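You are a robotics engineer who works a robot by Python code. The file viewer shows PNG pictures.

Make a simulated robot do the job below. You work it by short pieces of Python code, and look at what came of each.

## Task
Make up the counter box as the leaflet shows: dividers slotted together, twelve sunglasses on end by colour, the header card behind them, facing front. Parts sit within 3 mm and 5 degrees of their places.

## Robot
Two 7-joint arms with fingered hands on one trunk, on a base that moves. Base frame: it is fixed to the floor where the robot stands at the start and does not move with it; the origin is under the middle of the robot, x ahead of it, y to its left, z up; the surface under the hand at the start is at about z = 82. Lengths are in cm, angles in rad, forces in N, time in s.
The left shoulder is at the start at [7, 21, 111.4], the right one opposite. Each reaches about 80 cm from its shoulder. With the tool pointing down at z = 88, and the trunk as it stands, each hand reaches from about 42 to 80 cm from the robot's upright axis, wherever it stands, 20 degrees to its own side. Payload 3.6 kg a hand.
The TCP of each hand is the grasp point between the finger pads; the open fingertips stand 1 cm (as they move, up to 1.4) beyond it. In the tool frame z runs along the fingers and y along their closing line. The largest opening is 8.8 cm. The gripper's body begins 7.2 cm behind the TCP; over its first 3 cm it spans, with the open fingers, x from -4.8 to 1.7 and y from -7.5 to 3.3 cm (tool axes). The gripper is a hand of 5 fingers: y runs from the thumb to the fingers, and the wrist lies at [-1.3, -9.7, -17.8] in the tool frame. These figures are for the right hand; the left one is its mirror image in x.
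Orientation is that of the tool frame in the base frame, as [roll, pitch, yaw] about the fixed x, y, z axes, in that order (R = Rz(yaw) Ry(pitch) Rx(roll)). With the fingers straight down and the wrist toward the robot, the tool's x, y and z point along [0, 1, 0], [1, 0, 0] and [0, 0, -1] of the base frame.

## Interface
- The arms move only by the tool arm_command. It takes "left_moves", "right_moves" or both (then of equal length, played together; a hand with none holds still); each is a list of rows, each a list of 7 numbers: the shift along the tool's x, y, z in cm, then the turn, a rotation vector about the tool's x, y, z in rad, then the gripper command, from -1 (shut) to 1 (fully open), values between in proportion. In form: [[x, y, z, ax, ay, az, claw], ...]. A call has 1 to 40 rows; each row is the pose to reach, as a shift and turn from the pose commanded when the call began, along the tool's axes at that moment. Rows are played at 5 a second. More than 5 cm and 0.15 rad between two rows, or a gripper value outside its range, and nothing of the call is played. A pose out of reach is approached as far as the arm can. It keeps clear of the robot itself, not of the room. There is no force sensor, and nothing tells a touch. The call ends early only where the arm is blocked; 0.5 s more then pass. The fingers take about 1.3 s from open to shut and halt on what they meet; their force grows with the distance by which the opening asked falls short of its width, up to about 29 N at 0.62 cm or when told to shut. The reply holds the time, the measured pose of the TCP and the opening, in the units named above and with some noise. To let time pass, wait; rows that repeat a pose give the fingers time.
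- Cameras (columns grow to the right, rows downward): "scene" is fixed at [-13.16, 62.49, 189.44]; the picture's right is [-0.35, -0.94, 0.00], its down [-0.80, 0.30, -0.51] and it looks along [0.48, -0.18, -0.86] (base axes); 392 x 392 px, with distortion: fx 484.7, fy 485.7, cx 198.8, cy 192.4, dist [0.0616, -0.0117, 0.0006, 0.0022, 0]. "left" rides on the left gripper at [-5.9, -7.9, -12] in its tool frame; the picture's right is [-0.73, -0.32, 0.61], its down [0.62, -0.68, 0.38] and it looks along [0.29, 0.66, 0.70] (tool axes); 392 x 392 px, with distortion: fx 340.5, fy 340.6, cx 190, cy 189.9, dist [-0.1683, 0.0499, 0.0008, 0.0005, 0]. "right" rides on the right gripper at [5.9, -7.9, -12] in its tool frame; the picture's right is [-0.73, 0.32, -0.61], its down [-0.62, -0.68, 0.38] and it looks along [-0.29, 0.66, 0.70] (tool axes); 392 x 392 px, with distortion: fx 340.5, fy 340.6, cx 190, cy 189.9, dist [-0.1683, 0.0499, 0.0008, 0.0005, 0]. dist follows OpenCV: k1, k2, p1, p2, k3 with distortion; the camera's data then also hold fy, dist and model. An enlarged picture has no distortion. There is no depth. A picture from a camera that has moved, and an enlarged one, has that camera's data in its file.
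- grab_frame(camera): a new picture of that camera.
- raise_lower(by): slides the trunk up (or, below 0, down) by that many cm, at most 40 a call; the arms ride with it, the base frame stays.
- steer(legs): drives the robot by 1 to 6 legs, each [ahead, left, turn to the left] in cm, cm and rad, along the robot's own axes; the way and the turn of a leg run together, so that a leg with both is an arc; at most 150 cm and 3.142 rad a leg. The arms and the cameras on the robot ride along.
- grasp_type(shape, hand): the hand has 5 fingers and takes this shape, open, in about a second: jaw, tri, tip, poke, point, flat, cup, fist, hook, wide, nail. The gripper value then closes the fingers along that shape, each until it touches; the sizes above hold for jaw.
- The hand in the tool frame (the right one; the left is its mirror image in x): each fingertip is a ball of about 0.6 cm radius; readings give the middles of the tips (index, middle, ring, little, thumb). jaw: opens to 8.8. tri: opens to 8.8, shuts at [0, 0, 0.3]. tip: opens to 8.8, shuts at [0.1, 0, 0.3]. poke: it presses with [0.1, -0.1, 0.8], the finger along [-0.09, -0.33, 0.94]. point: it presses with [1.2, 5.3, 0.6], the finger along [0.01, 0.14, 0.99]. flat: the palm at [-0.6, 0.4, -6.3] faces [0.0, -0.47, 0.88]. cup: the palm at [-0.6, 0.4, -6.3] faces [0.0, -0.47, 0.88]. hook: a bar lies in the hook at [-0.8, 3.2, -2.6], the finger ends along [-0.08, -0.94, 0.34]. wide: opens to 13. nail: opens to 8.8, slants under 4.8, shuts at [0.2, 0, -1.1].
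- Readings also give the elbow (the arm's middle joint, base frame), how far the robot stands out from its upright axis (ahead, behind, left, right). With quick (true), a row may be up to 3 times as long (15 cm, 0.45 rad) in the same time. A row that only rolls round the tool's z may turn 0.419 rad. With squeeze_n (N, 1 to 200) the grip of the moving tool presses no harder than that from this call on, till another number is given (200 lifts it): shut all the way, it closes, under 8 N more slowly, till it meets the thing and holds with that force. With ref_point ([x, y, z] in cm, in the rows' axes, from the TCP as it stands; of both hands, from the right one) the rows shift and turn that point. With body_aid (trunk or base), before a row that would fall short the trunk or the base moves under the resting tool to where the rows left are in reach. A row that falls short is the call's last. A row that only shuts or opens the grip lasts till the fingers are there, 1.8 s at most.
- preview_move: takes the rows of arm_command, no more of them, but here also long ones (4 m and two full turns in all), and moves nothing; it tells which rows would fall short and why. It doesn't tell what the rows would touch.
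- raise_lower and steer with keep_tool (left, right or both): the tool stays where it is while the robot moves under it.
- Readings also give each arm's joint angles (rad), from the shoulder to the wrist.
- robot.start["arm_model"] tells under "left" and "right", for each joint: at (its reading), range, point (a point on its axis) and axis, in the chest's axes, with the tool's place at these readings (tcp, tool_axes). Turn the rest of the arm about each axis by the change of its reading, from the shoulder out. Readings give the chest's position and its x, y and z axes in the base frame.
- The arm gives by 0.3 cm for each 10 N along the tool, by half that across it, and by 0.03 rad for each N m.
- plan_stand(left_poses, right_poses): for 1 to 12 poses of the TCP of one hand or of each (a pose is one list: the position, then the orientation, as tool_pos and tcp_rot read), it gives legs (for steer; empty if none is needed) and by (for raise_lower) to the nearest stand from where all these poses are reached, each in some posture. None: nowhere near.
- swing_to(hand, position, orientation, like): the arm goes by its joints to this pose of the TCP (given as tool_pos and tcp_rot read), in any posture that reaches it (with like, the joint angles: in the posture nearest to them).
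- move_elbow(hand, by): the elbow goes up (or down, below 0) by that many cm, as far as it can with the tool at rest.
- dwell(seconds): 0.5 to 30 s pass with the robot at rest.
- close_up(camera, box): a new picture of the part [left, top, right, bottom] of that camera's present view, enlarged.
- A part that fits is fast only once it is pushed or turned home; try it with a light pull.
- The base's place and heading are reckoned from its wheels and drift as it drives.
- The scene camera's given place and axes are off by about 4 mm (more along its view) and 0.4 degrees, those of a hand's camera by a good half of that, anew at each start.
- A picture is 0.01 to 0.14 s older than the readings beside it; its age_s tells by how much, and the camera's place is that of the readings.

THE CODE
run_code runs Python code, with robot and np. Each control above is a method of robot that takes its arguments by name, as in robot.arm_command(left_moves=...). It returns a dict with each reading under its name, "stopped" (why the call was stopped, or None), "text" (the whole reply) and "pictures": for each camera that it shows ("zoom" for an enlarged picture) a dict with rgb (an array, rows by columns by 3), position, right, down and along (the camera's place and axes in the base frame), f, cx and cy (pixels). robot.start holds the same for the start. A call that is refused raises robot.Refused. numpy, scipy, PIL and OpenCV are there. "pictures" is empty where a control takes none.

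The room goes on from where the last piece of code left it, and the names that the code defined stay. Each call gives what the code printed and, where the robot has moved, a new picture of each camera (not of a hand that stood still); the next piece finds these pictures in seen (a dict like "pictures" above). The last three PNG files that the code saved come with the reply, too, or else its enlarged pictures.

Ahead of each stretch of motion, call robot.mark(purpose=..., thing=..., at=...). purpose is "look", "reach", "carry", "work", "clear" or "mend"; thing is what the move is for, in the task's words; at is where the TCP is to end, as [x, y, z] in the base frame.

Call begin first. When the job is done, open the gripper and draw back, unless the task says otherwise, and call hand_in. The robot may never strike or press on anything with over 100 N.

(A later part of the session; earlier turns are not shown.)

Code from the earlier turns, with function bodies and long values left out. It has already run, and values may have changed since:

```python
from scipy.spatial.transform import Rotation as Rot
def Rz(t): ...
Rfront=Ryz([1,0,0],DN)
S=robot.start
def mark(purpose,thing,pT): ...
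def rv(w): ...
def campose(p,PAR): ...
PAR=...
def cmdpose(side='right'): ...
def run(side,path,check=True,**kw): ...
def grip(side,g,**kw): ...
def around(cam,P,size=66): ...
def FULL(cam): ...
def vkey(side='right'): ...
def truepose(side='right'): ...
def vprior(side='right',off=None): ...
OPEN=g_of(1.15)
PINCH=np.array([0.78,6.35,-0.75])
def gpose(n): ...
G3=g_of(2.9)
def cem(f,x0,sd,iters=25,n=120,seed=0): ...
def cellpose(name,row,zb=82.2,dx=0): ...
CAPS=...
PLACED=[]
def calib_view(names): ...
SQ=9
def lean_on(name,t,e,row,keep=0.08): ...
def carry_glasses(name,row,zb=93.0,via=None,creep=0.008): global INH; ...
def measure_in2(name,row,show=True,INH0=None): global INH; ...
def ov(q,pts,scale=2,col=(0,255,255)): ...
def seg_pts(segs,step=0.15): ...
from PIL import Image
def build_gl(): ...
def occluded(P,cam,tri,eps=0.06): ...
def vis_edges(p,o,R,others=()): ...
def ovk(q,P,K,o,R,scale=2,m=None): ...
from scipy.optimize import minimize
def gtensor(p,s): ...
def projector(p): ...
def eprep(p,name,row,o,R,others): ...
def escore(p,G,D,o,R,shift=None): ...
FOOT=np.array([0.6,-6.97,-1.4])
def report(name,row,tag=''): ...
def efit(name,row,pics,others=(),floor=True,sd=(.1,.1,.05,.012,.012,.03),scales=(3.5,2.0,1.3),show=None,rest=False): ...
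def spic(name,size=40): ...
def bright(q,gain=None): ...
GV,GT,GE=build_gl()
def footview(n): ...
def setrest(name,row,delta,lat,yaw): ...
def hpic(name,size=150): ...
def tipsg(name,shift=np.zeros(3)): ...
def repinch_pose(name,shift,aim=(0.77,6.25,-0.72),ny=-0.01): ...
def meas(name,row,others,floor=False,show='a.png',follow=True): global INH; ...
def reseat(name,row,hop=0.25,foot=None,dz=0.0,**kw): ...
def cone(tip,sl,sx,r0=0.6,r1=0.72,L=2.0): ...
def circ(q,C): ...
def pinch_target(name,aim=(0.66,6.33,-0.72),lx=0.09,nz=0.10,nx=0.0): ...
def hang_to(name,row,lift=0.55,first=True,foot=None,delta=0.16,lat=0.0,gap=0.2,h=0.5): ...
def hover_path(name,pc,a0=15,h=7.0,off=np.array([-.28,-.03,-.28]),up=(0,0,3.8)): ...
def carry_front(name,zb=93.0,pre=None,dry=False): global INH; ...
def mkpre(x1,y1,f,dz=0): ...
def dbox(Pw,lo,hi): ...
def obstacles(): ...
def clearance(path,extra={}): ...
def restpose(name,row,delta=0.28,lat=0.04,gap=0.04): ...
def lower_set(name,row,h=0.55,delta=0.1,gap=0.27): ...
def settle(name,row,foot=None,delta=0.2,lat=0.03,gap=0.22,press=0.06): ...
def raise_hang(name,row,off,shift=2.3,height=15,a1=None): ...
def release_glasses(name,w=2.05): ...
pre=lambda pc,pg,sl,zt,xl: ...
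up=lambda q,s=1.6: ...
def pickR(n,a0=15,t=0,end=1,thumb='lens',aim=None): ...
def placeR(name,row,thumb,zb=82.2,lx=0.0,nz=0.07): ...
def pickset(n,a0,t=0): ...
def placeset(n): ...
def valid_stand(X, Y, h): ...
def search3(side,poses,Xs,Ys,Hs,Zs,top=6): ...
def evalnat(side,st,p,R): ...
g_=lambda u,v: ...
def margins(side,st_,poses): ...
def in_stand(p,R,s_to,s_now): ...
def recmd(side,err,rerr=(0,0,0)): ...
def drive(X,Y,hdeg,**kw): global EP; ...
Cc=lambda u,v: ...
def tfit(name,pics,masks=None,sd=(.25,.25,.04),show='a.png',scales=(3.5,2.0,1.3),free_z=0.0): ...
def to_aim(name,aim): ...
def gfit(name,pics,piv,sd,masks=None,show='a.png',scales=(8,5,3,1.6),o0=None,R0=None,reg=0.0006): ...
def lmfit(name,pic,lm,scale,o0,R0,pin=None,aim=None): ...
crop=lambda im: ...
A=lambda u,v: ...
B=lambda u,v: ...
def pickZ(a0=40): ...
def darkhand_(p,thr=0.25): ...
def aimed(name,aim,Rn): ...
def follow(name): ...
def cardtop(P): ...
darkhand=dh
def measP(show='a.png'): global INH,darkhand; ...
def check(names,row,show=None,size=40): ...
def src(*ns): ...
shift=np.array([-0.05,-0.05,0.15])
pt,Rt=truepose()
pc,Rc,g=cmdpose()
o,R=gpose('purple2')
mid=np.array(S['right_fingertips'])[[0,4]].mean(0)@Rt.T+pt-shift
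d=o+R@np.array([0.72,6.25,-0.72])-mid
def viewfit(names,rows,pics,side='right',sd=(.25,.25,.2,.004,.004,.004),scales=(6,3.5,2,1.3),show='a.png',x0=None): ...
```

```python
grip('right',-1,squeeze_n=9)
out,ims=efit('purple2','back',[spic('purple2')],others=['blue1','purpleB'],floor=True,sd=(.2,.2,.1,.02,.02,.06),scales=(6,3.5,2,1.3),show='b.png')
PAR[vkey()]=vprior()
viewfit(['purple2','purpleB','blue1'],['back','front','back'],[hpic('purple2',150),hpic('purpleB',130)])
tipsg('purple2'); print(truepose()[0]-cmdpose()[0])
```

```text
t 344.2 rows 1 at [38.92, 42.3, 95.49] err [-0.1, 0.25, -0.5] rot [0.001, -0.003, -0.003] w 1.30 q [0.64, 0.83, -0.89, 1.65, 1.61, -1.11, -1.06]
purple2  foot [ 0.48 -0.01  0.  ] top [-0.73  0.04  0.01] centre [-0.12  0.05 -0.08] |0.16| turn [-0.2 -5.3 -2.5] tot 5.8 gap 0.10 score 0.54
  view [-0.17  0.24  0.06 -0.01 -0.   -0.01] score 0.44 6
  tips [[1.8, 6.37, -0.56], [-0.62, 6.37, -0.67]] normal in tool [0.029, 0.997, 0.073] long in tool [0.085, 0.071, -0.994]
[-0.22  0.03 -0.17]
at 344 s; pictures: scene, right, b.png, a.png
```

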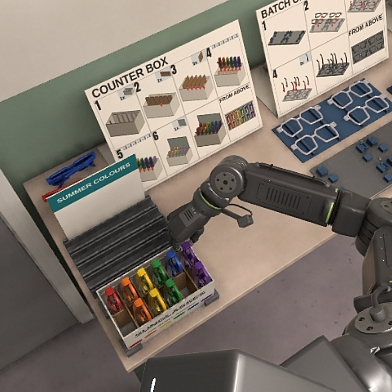

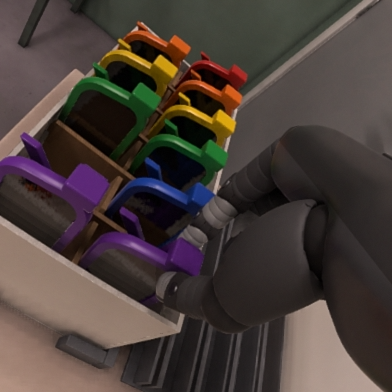

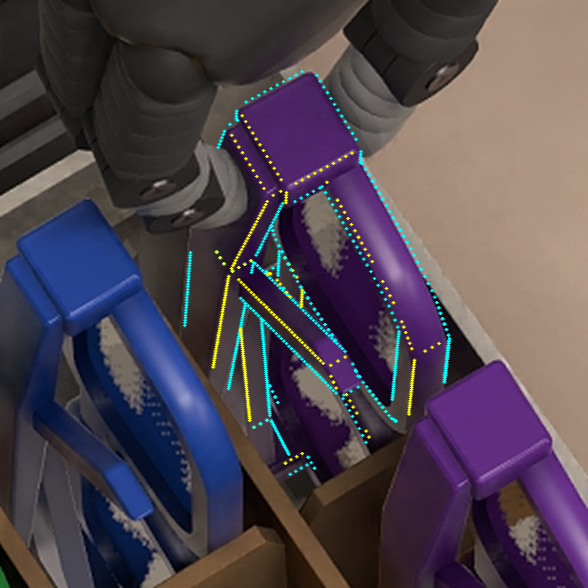

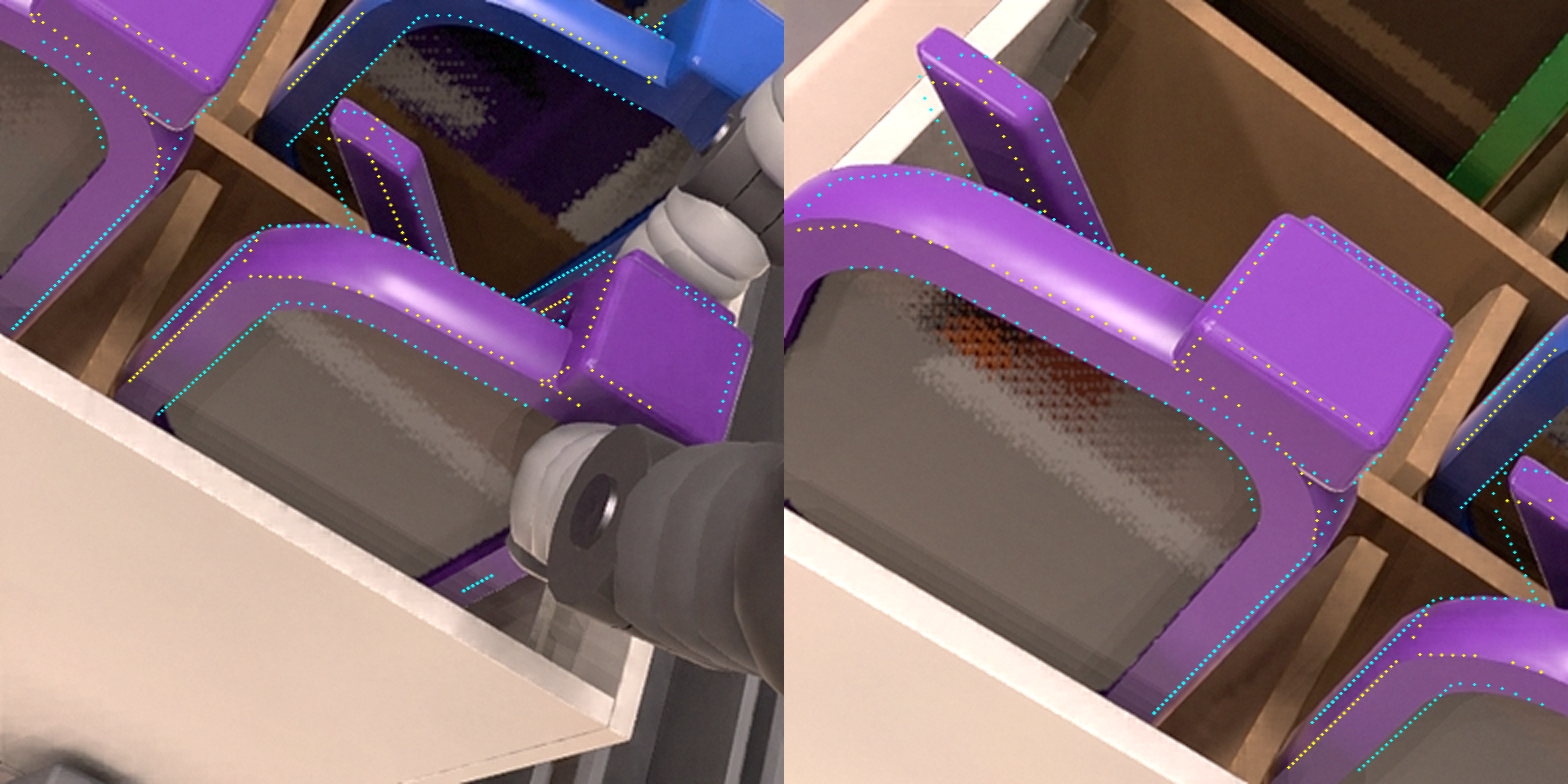

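```python
out,ims=efit('purple2','back',[spic('purple2'),hpic('purple2')],others=['blue1','purpleB'],floor=True,sd=(.1,.1,.1,.012,.012,.03),show='a.png'); tipsg('purple2')
Image.fromarray(footview('purple2')).save('b.png')
```

```text
purple2  foot [0.41 0.01 0.  ] top [-0.75  0.04  0.01] centre [-0.17  0.07 -0.08] |0.20| turn [-0.2 -5.  -2.5] tot 5.6 gap 0.06 score 0.52 view [-0.05 -0.11  0.12]
  tips [[1.79, 6.37, -0.54], [-0.62, 6.36, -0.65]] normal in tool [0.028, 0.997, 0.072] long in tool [0.081, 0.07, -0.994]
at 344 s; pictures: a.png, b.png
```

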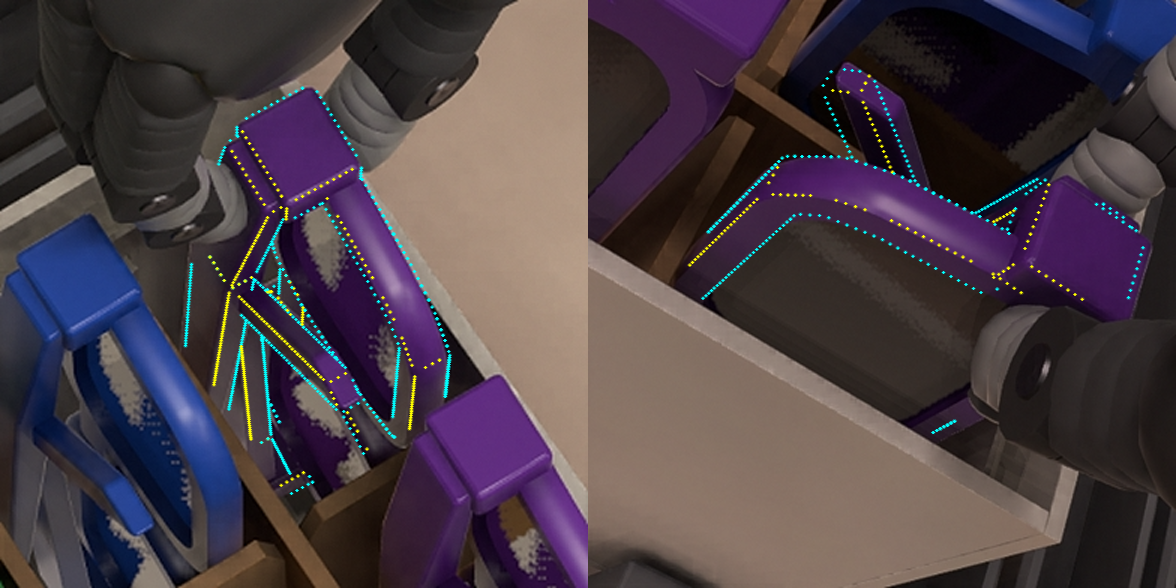

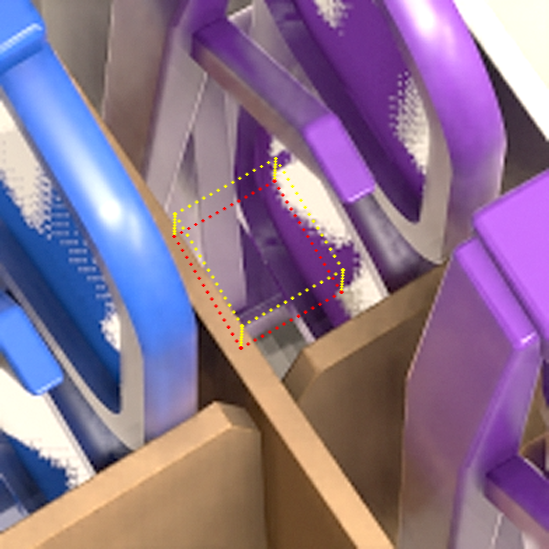

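```python
pt,Rt=truepose(); o,R=gpose('purple2'); INH=(Rt.T@(o-pt),Rt.T@R)
hang_to('purple2','back',foot=(0.5,0.0),delta=0.14,gap=0.25,h=0.5)
PAR[vkey()]=vprior(off=np.array([-0.22,0.03,-0.17])); follow('purple2'); report('purple2','back')
out,ims=efit('purple2','back',[spic('purple2'),hpic('purple2')],others=['blue1','purpleB'],floor=False,sd=(.15,.15,.15,.012,.012,.03),scales=(5,3.5,2,1.3),show='a.png'); tipsg('purple2')
Image.fromarray(footview('purple2')).save('b.png')
```

```text
move [ 0.43 -0.04  0.5 ] [0.   0.06 0.04]
t 345.3 rows 3 at [39.32, 42.2, 95.94] err [-0.12, 0.19, -0.55] rot [-0.002, -0.006, 0.001] w 1.27 q [0.69, 0.79, -0.9, 1.57, 1.66, -1.2, -1.1]
purple2  foot [0.05 0.06 0.51] top [-0.31 -0.01  0.52] centre [-0.14  0.02  0.5 ] |0.52| turn [ 0.3 -1.6  0.6] tot 1.7 gap 0.29 
purple2  foot [ 0.1  -0.06  0.53] top [-0.34 -0.    0.54] centre [-0.11 -0.    0.5 ] |0.51| turn [-0.3 -1.9 -1.6] tot 2.5 gap 0.27 score 0.47 view [ 0.05 -0.02  0.06]
  tips [[1.79, 6.36, -0.56], [-0.62, 6.33, -0.57]] normal in tool [-0.012, 0.997, 0.08] long in tool [0.088, 0.081, -0.993]
at 345 s; pictures: scene, right, a.png, b.png
```

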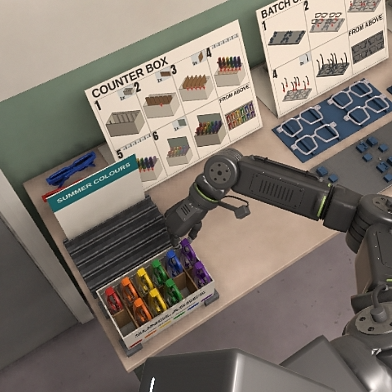

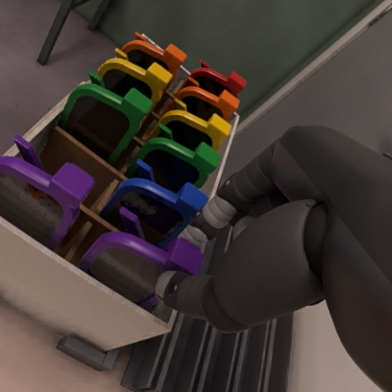

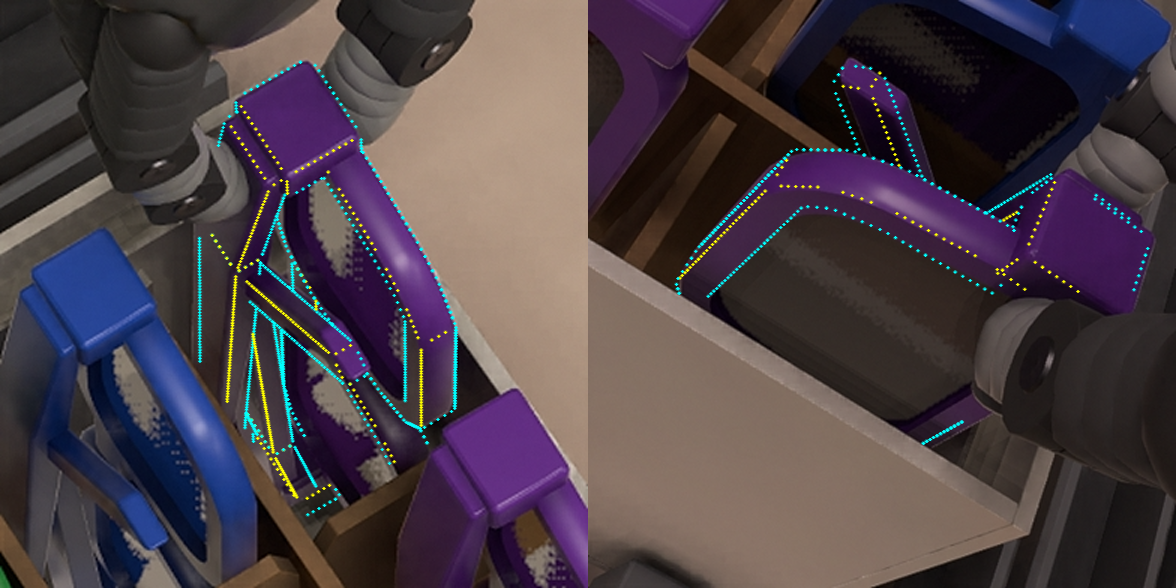

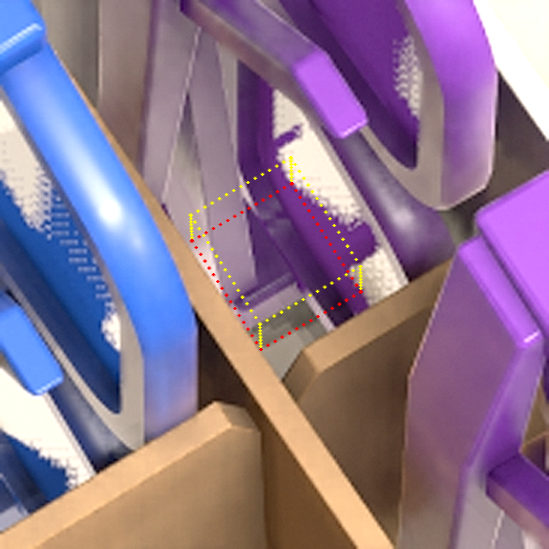

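```python
ims=[]
for n in ['purple2','blue1','green1','yellow1','orange2','red1']:
    report(n,'back'); ims.append(footview(n))
Image.fromarray(np.vstack([np.hstack(ims[:3]),np.hstack(ims[3:])])).save('b.png')
o,R=gpose('purple2'); q=around('scene',o+R@FOOT+[0.5,0,0],14); Image.fromarray(up(bright(q),2.5)).save('a.png'); print(GV[120:128])
```

```text
purple2  foot [ 0.1  -0.06  0.53] top [-0.34 -0.    0.54] centre [-0.11 -0.    0.5 ] |0.51| turn [-0.3 -1.9 -1.6] tot 2.5 gap 0.27 
blue1    foot [ 0.1  -0.01  0.01] top [-0.73  0.11  0.02] centre [-0.33  0.05 -0.05] |0.33| turn [-0.5 -3.6 -0.3] tot 3.6 gap 0.00 
green1   foot [0.25 0.11 0.  ] top [-0.81  0.18  0.01] centre [-0.28  0.17 -0.07] |0.34| turn [-0.3 -4.6 -1.8] tot 4.9 gap -0.02 
yellow1  foot [0.29 0.02 0.  ] top [-0.79  0.04  0.01] centre [-0.27  0.04 -0.07] |0.28| turn [-0.1 -4.6 -0.2] tot 4.6 gap 0.02 
orange2  foot [0.37 0.07 0.  ] top [-0.8   0.08  0.01] centre [-0.24  0.07 -0.07] |0.26| turn [-0.1 -5.   0. ] tot 5.0 gap 0.05 
red1     foot [0.18 0.1  0.  ] top [-0.8   0.13  0.01] centre [-0.33  0.11 -0.06] |0.35| turn [-0.2 -4.2  0.5] tot 4.2 gap -0.01 
[[ 0.   -6.21  0.  ]
 [ 0.   -6.21 -1.42]
 [ 0.   -6.97  0.  ]
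 [ 0.   -6.97 -1.42]
 [ 1.23 -6.21  0.  ]
 [ 1.23 -6.21 -1.42]
 [ 1.23 -6.97  0.  ]
 [ 1.23 -6.97 -1.42]]
at 345 s; pictures: b.png, a.png
```

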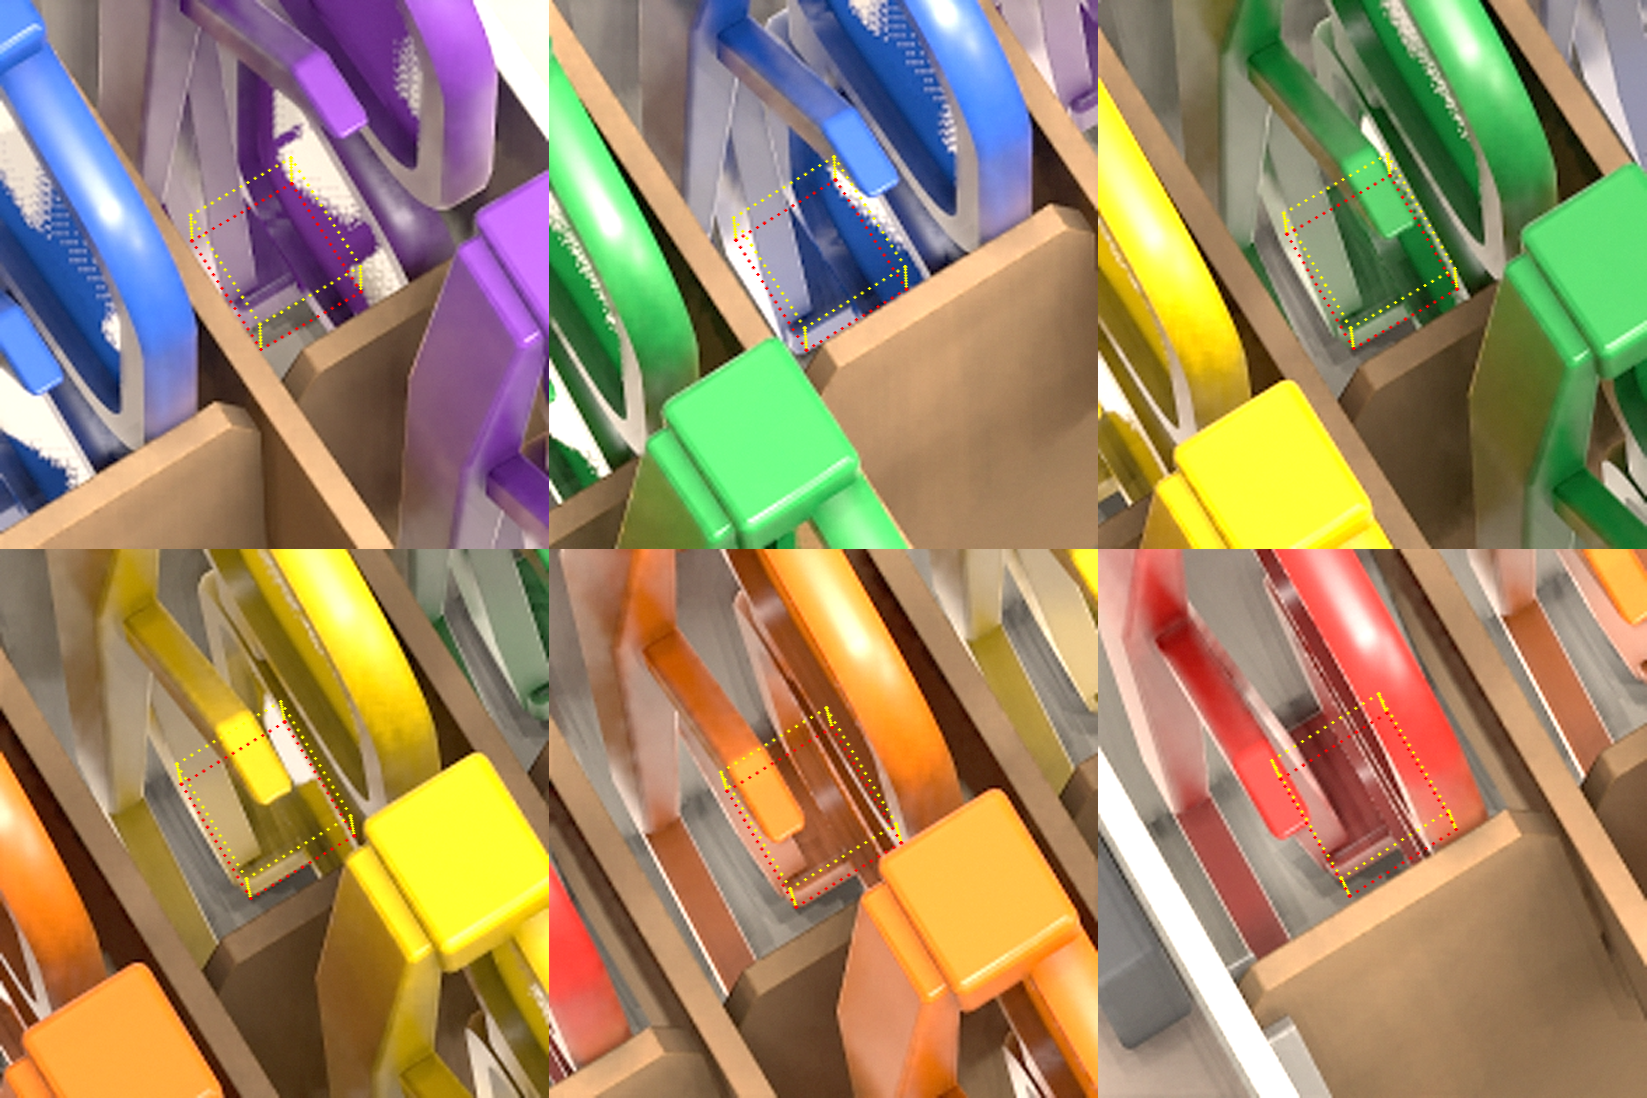

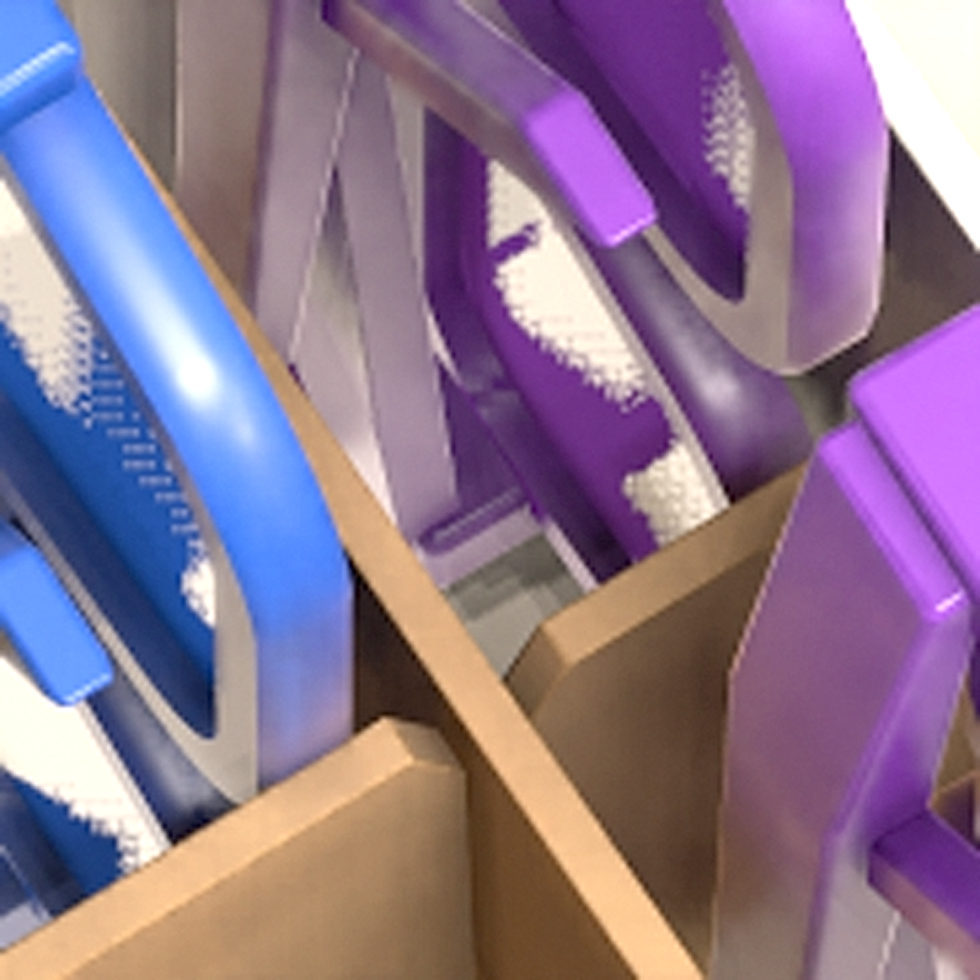

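```python
def setfoot(name,row,foot):
    o,R=gpose(name); od,Rd=cellpose(name,row); f=o+R@FOOT-od-Rd@FOOT; d=np.array(foot)-f[:2]; dR=rv([d[1]/13.3,-d[0]/13.3,0]); pin=o+R@PINCH
    PAR[name]=np.concatenate([pin+dR@(o-pin),Rot.from_matrix(dR@R).as_rotvec()])
for y0 in (0.0,0.03):
    setfoot('purple2','back',(0.25,0.01)); o,R=gpose('purple2'); pin=o+R@PINCH; dR=Rz(y0); PAR['purple2']=np.concatenate([pin+dR@(o-pin),Rot.from_matrix(dR@R).as_rotvec()])
    out,ims=efit('purple2','back',[spic('purple2',30),spic('purple2',40)],others=['blue1','purpleB'],floor=False,sd=(.06,.06,.03,.004,.004,.03),scales=(2.5,1.5),show='a.png')
tipsg('purple2')
```

```text
purple2  foot [ 0.36 -0.1   0.53] top [-0.28  0.02  0.55] centre [ 0.03 -0.04  0.49] |0.50| turn [-0.5 -2.8 -0.3] tot 2.8 gap 0.41 score 0.49
purple2  foot [ 0.34 -0.1   0.54] top [-0.29  0.01  0.55] centre [ 0.02 -0.04  0.49] |0.50| turn [-0.5 -2.7 -0.4] tot 2.8 gap 0.40 score 0.49
  tips [[1.77, 6.36, -0.59], [-0.64, 6.32, -0.65]] normal in tool [0.009, 0.996, 0.086] long in tool [0.102, 0.084, -0.991]
at 345 s; pictures: a.png
```

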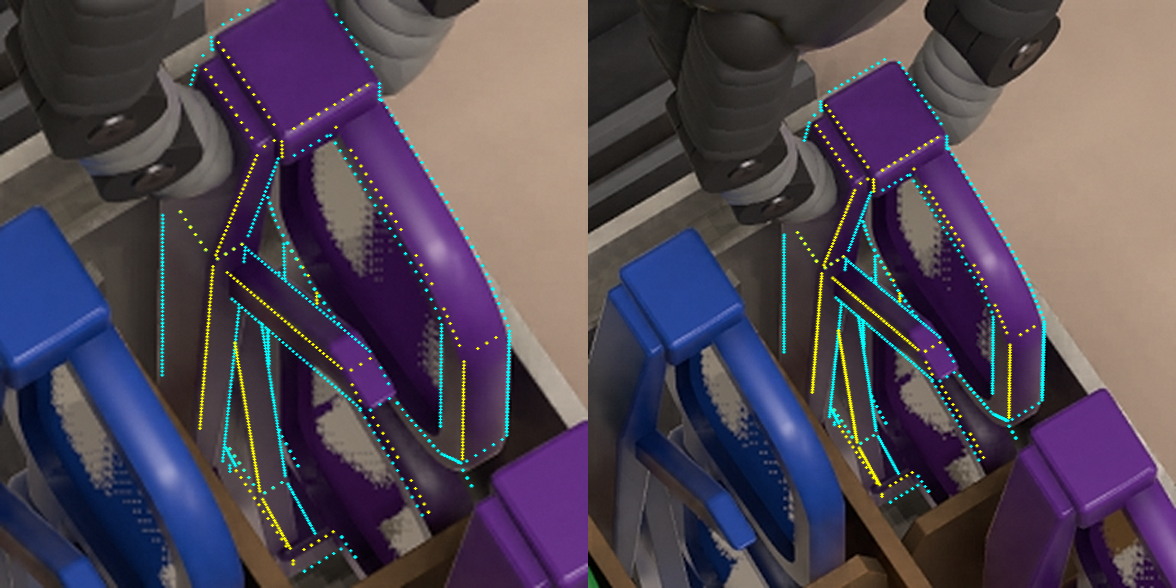

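```python
pt,Rt=truepose(); o,R=gpose('purple2'); INH=(Rt.T@(o-pt),Rt.T@R)
settle('purple2','back',foot=(0.29,-0.03),delta=0.2,lat=0.0,gap=0.22)
PAR[vkey()]=vprior(off=np.array([-0.22,0.03,-0.17])); follow('purple2'); report('purple2','back')
out,ims=efit('purple2','back',[spic('purple2',30),spic('purple2',40)],others=['blue1','purpleB'],floor=True,sd=(.1,.1,.03,.008,.008,.03),scales=(3.5,2.5,1.5),show='a.png')
Image.fromarray(footview('purple2')).save('b.png')
```

```text
move [-0.13 -0.01 -0.53] [ 0.   -0.    0.01]
t 346.4 rows 3 at [39.28, 42.35, 95.3] err [-0.03, 0.36, -0.6] rot [-0.003, -0.002, 0.001] w 1.27 q [0.69, 0.78, -0.9, 1.55, 1.66, -1.2, -1.12]
purple2  foot [ 0.19 -0.09 -0.08] top [-0.45 -0.01 -0.06] centre [-0.14 -0.05 -0.12] |0.19| turn [-0.4 -2.7  0. ] tot 2.8 gap 0.22 
purple2  foot [ 0.33 -0.05  0.01] top [-0.4   0.07  0.02] centre [-0.05  0.01 -0.04] |0.07| turn [-0.5 -3.1  0.2] tot 3.2 gap 0.30 score 0.52
at 346 s; pictures: scene, right, a.png, b.png
```

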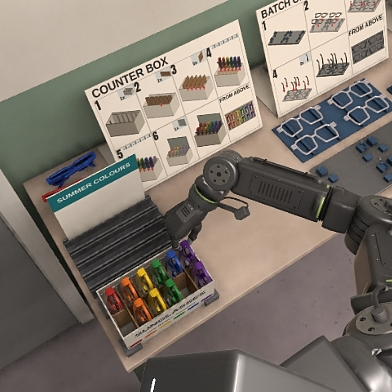

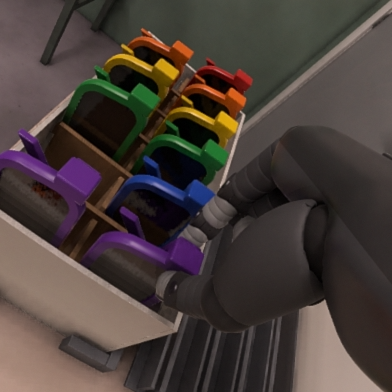

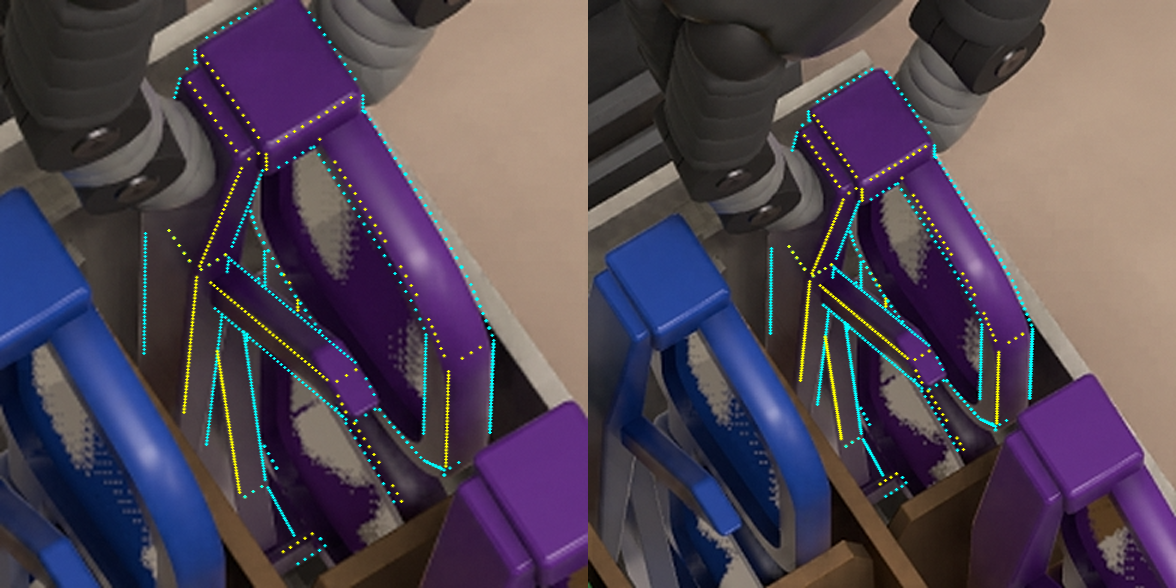

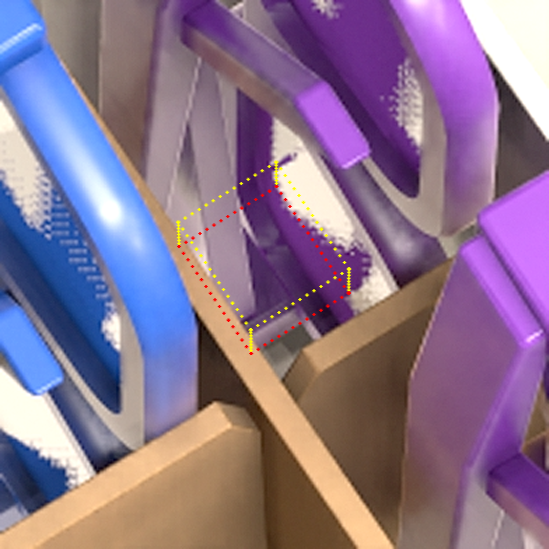

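```python
pt,Rt=truepose(); o,R=gpose('purple2'); INH=(Rt.T@(o-pt),Rt.T@R)
reseat('purple2','back',hop=0.3,foot=(0.35,-0.03),delta=0.22,lat=-0.01,gap=0.2,dz=0.0)
PAR[vkey()]=vprior(off=np.array([-0.22,0.03,-0.17])); follow('purple2'); report('purple2','back')
out,ims=efit('purple2','back',[spic('purple2',30),spic('purple2',40)],others=['blue1','purpleB'],floor=True,sd=(.1,.1,.03,.008,.008,.03),scales=(3.5,2.5,1.5),show='a.png')
Image.fromarray(footview('purple2')).save('b.png')
```

```text
move [-0.05 -0.08 -0.01] [ 0.01  0.01 -0.  ]
t 347.8 rows 4 at [39.24, 42.22, 95.3] err [-0.01, 0.3, -0.59] rot [-0.002, -0.005, -0.004] w 1.28 q [0.69, 0.79, -0.92, 1.55, 1.68, -1.18, -1.12]
purple2  foot [ 0.27 -0.02  0.02] top [-0.41 -0.01  0.03] centre [-0.08 -0.02 -0.02] |0.09| turn [-0.  -2.9 -0.1] tot 2.9 gap 0.27 
purple2  foot [ 0.21 -0.03  0.  ] top [-0.47 -0.04  0.02] centre [-0.14 -0.02 -0.04] |0.15| turn [ 0.  -2.9 -0.8] tot 3.0 gap 0.20 score 0.52
at 348 s; pictures: scene, a.png, b.png
```

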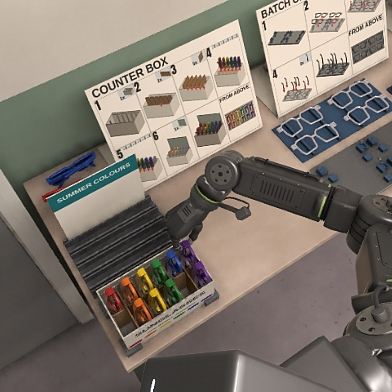

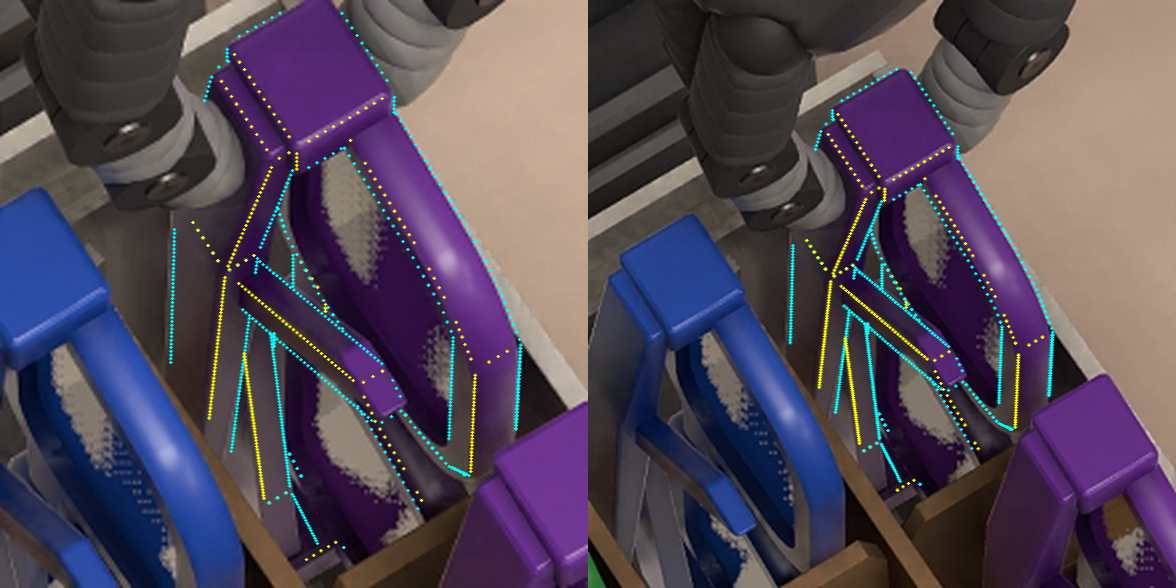

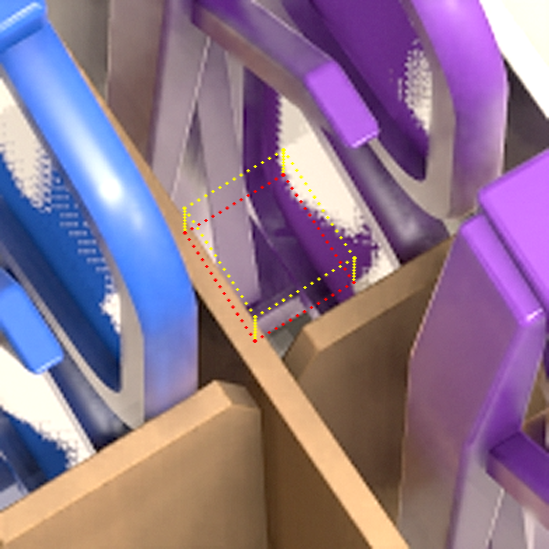

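```python
import dis,io,contextlib
def brief(f):
    out=[]
    for i in dis.get_instructions(f):
        if i.opname.startswith(('LOAD_','STORE_','BINARY_OP','COMPARE','POP_JUMP','CALL','RETURN')) and i.opname!='LOAD_CLOSURE': out.append(('='+str(i.argval) if i.opname.startswith('STORE') else (i.argrepr if i.argrepr and not i.opname.startswith(('CALL','POP')) else i.opname[:4].lower())).replace('NULL + ','').replace('NULL|self + ','.').replace(' + NULL|self','').replace(' + NULL',''))
    print(f.__name__,' '.join(out))
for f in (run,cmdpose,darkhand,campose,FULL,around): brief(f)
print(CAPS); print({k:np.round(v,3).tolist() for k,v in PAR.items() if k.startswith(('m_','d','K','rib','bp'))})
```

```text
run len path call 40 bool(<=) pop_ load len path call call check pop_ preview side, path call =t 'every row is in reach' t pop_ print 'NOT RUN:' t call RuntimeError 'reach' call upd robot arm_command () side '_moves' + torows side, path call kw call call =r path -1 =('p', 'R') =g w2o p, R call g call CMD side =None wpose side call =('pm_', 'Rm') pm_, p - =e Rot from_matrix Rm, R T @ call as_rotvec call =er print 't %.1f rows %d at %s err %s rot %s w %.2f q %s' r 'clock' len path call np round pm_ 2 call tolist call np round e 2 call tolist call np round er 3 call tolist call r, side '_width' + np round r, side '_joint angles' + 2 call tolist call % call r get 'stopped' call pop_ np linalg norm e OFF - call 0.7 bool(>) pop_ print r 'text' None 600 call pose side call g call CMD side =None RuntimeError 'stopped' call r retu
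cmdpose side CMD pop_ pose side call min 1 S side '_width' + 4.4 / 1 - call call CMD side =None o2w CMD side None 2 call CMD side 2 call retu
darkhand '_hm' p pop_ np meshgrid np arange 392.0 call np arange 392.0 call call =('u', 'v') u, p 'cx' - p 'f' / =('x', 'v') p 'cy' - p get 'fy' p 'f' call / =('y', 'x') x * y, y * + =r2 1 0.1683 r2 * - 0.0499 r2 * r2 * + =s np zeros (392, 392) np uint8 call =M cv2 fillPoly M np array 392 115 300 118 262 138 200 170 172 235 182 243 200 243 205 258 208 272 160 268 150 290 158 322 225 340 305 325 345 392 392 392 np int32 call 1 call cv2 remap M 190 340.5 x * s * + astype np float32 call 190 340.5 y * s * + astype np float32 call cv2 INTER_NEAREST call 0 > p '_hm' =None p '_hm' retu
campose '_C' p pop_ RT T camR p call T @ p '_C' =None toT p 'position' call p '_o' =None p '_C' p '_o' =('o', 'C') PAR 'm_' p 'cam' + =m o, C m None 3 @ + =('o', 'C') rv m 3 None call @ =C p 'cam' 'scene' bool(!=) pop_ PAR 'd%d' p 'ep' % =d rv 0 0 d 3 call =('Rd', 'Rd') o C0 - @ C0 + d None 3 + =('o', 'Rd') C @ =C 'v%s' p get 'view' call % =k k, PAR pop_ o, PAR k None 3 + =o rv PAR, k 3 None call C @ =C o, C retu
FULL cam len LOG call =k k _FULL pop_ list robot grab_frame cam ('camera',) call 'pictures' values call call 0 =('p', 'p') update cam EP '%s%d' cam 0 len LOG call % ('cam', 'ep', 'view') call p _FULL k =None _FULL k retu
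around FULL cam call =p wproj p, P call 0 =uv np clip uv 0 size 2 / - 0 392 size - call =u np clip uv 1 size 2 / - 0 392 size - call =v cu cam, u v, u size + v, size + call retu
[((0, 1.2, 0.3), (0.3, 2.2, -1), 0.85), ((0.3, 2.2, -1), (0.8, 3.0, -2.8), 0.95), ((0.8, 3, -2.8), (0.8, 2.4, -6.5), 1.0), ((0, -1.2, 0.3), (0, -3, -2.3), 1.0), ((0, -3, -2.3), (0, -3.5, -7), 1.8), ((-0.9, 1.2, -2.6), (-3.3, 1.2, -3.3), 1.2), ((-2, 1.5, -3), (-2, 2, -6.5), 2.2), ((-1.4, 1, -7), (-1.3, -5, -12), 3.6), ((-1.3, -5.5, -12.2), (-1.3, -9.7, -17.8), 6.0), ((5.9, -7.9, -12), (6.3, -8.9, -13), 2.3), ((1, -7, -14), (5.9, -7.9, -12), 1.2)]
{'m_scene': [0.347, -0.143, 0.274, -0.0, -0.004, -0.002], 'm_left': [-0.04, -0.026, -0.098, -0.002, -0.001, 0.002], 'm_right': [-0.149, -0.237, 0.201, 0.0, -0.004, 0.002], 'd0': [0.183, 0.017, 0.0, 0.009], 'd1': [0.608, -0.36, -0.146, 0.002], 'rib': [40.562, 3.594, 0.416, 0.223, 82.301, 89.9], 'K': [60.929, 51.509, 102.129, -0.002, 0.022, -0.001], 'K0': [59.428, 51.501, 102.126, -0.001, -0.032, -0.001], 'bp': [-0.016, 0.079, -0.003], 'd2': [0.608, -0.36, -0.146, 0.002], 'd3': [0.18, -0.514, -0.178, 0.0]}
at 348 s; pictures: none, as the robot has not moved
```

```python
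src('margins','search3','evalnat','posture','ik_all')
print('Rfront',Rfront.round(2),'G3',G3,'OPEN',OPEN,'SQ',SQ)
for n in ('blueB','redB'): print(n,PAR[n].round(3))
print(GV.shape,GV.min(0),GV.max(0))
print(S['text'][:1500])
```

```text
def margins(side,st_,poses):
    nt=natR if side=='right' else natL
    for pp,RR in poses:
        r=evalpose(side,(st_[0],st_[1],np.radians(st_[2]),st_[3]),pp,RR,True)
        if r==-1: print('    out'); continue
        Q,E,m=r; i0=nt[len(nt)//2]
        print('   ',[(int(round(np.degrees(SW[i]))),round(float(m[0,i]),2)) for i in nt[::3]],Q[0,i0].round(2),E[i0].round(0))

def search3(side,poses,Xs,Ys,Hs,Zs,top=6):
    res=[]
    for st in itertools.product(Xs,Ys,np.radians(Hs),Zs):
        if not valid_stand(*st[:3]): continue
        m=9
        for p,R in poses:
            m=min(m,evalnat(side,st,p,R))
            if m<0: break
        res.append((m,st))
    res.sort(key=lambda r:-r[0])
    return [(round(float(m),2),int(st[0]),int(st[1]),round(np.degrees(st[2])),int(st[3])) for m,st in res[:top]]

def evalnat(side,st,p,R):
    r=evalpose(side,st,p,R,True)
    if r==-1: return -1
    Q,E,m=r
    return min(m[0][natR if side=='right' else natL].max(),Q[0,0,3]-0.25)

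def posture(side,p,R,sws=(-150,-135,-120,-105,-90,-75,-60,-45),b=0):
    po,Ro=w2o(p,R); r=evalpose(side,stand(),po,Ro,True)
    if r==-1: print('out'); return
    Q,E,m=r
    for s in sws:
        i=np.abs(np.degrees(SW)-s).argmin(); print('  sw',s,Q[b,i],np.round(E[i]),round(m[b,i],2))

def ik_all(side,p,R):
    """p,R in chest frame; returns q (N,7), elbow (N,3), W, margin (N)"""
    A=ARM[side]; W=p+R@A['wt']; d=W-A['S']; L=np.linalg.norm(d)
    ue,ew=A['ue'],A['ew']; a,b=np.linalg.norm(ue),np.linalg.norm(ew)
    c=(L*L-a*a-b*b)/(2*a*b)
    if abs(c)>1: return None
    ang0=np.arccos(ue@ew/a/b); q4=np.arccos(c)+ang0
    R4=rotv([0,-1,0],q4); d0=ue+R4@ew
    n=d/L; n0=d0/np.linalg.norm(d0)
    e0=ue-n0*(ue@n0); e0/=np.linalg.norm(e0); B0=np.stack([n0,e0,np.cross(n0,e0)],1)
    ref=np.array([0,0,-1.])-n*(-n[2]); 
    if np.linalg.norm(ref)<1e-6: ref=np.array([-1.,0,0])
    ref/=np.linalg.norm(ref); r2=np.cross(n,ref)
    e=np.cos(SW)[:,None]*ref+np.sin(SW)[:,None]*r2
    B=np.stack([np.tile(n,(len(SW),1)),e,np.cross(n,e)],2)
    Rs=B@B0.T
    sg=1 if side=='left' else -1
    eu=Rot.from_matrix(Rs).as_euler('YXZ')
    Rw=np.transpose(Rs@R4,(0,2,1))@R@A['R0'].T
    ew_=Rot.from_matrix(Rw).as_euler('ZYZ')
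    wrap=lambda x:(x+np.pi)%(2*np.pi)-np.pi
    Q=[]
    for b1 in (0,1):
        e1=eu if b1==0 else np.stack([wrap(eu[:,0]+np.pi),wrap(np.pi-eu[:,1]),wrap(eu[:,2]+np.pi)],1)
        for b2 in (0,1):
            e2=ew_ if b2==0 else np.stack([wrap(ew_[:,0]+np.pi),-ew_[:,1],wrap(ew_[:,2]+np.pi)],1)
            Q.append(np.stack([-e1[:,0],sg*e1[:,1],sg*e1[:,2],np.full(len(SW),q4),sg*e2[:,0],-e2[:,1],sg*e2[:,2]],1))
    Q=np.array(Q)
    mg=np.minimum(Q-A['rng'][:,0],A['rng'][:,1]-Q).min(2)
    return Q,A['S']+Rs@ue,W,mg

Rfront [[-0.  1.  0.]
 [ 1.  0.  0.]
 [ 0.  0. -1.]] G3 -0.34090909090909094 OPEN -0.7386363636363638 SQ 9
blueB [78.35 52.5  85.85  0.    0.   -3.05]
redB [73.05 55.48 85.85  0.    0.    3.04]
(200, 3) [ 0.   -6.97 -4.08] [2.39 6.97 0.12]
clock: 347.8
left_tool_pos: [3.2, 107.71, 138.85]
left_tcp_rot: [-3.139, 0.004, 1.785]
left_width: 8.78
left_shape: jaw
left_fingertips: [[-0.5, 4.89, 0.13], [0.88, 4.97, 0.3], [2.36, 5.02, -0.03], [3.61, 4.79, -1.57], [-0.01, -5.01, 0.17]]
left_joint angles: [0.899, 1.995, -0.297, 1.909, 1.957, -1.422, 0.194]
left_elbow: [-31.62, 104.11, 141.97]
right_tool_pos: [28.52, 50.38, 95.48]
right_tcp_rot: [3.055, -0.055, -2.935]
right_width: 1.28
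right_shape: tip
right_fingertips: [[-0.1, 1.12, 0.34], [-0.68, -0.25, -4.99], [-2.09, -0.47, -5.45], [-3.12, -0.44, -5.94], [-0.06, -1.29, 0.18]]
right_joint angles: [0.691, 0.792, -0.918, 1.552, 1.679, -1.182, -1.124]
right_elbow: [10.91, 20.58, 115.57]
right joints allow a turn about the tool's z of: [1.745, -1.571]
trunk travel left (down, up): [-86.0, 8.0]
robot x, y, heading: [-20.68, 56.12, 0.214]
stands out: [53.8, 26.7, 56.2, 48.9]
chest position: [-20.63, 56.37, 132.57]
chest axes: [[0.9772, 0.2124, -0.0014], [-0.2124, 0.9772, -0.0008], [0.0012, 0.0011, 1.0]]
at 348 s; pictures: none, as the robot has not moved
```

```python
pc=release_glasses('purple2',w=2.0)
o,R=restpose('purple2','back',delta=0.22,lat=-0.03,gap=0.0); PAR['purple2']=np.r_[o,Rot.from_matrix(R).as_rotvec()]
out,ims=efit('purple2','back',[spic('purple2',30),spic('purple2',40)],others=['blue1','purpleB'],floor=True,sd=(.15,.15,.03,.012,.012,.05),scales=(5,3.5,2.5,1.5),show='a.png',rest=True)
Image.fromarray(footview('purple2')).save('b.png')
```

```text
t 349.2 rows 1 at [39.26, 42.1, 95.36] err [0.0, 0.18, -0.53] rot [-0.002, -0.005, -0.004] w 1.97 q [0.69, 0.79, -0.92, 1.55, 1.68, -1.18, -1.13]
purple2  foot [ 0.28 -0.03  0.01] top [-0.81  0.1   0.01] centre [-0.27  0.08 -0.07] |0.29| turn [-0.6 -4.7 -2.6] tot 5.4 gap -0.02 score 0.54
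at 349 s; pictures: scene, right, a.png, b.png
```

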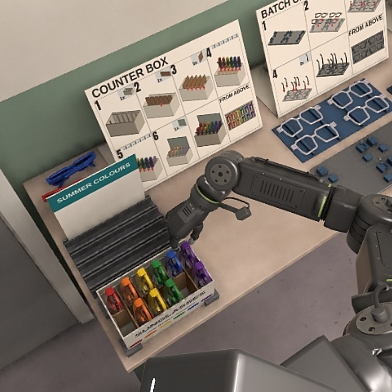

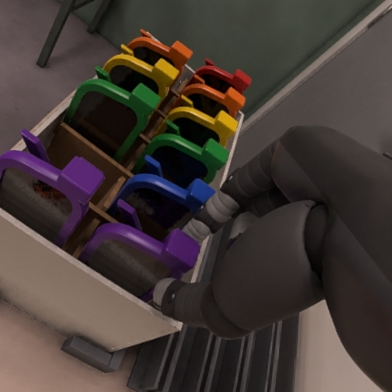

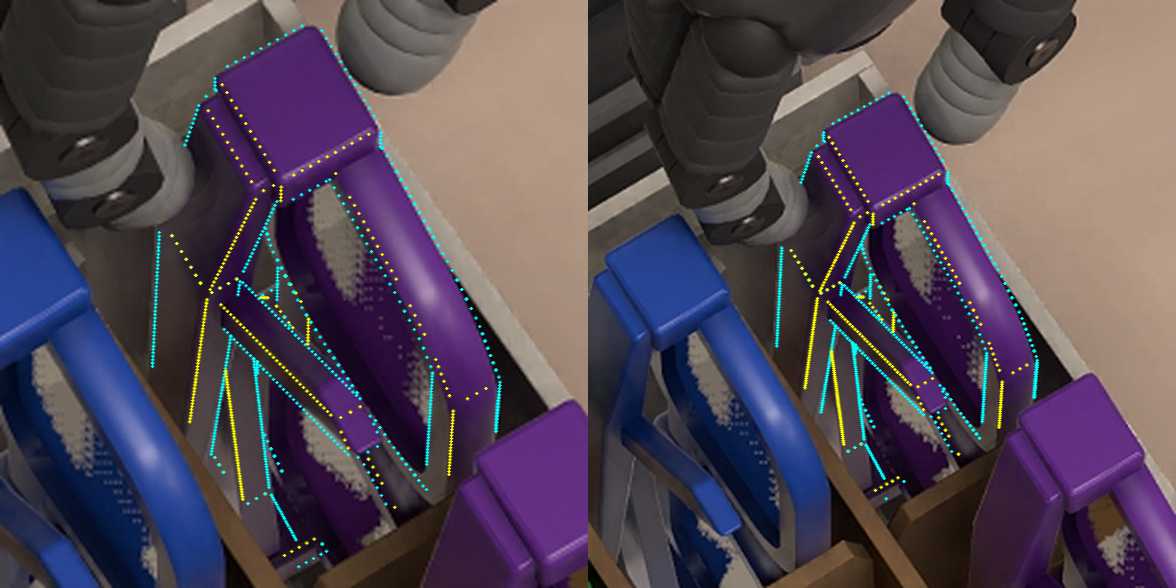

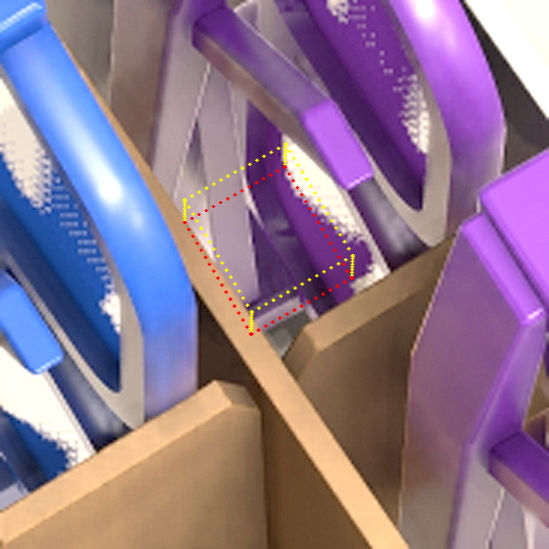

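```python
PAR[vkey()]=vprior(off=np.array([-0.22,0.03,-0.17]))
viewfit(['purple2','purpleB','blue1'],['back','front','back'],[hpic('purple2',150),hpic('purpleB',130)],show=None)
for i in range(2):
    out,ims=efit('purple2','back',[spic('purple2',30),hpic('purple2')],others=['blue1','purpleB'],floor=True,sd=(.1,.1,.03,.008,.008,.04),scales=(3.5,2.5,1.5),show='a.png',rest=True)
tipsg('purple2')
P0=PAR['purple2'].copy()
ims=[]
for n in ['purple2','blue1','green1']:
    o,R=gpose(n); q=around('scene',o+R@[0.8,6.0,-2.0],20); ims.append(up(bright(q),1.4))
Image.fromarray(np.hstack(ims)).save('b.png')
```

```text
view [ 0.03  0.35  0.1  -0.02  0.   -0.01] score 0.41 6
purple2  foot [ 0.21 -0.02  0.  ] top [-0.81  0.08  0.01] centre [-0.29  0.08 -0.06] |0.31| turn [-0.5 -4.4 -3.2] tot 5.5 gap -0.05 score 0.49 view [-0.03 -0.07  0.09]
purple2  foot [ 0.15 -0.02  0.  ] top [-0.81  0.08  0.02] centre [-0.32  0.09 -0.06] |0.34| turn [-0.4 -4.2 -3.4] tot 5.4 gap -0.07 score 0.48 view [-0.03 -0.09  0.11]
  tips [[2.2, 6.15, -0.28], [-0.96, 6.1, -0.22]] normal in tool [-0.036, 0.997, 0.073] long in tool [0.133, 0.077, -0.988]
at 349 s; pictures: a.png, b.png
```

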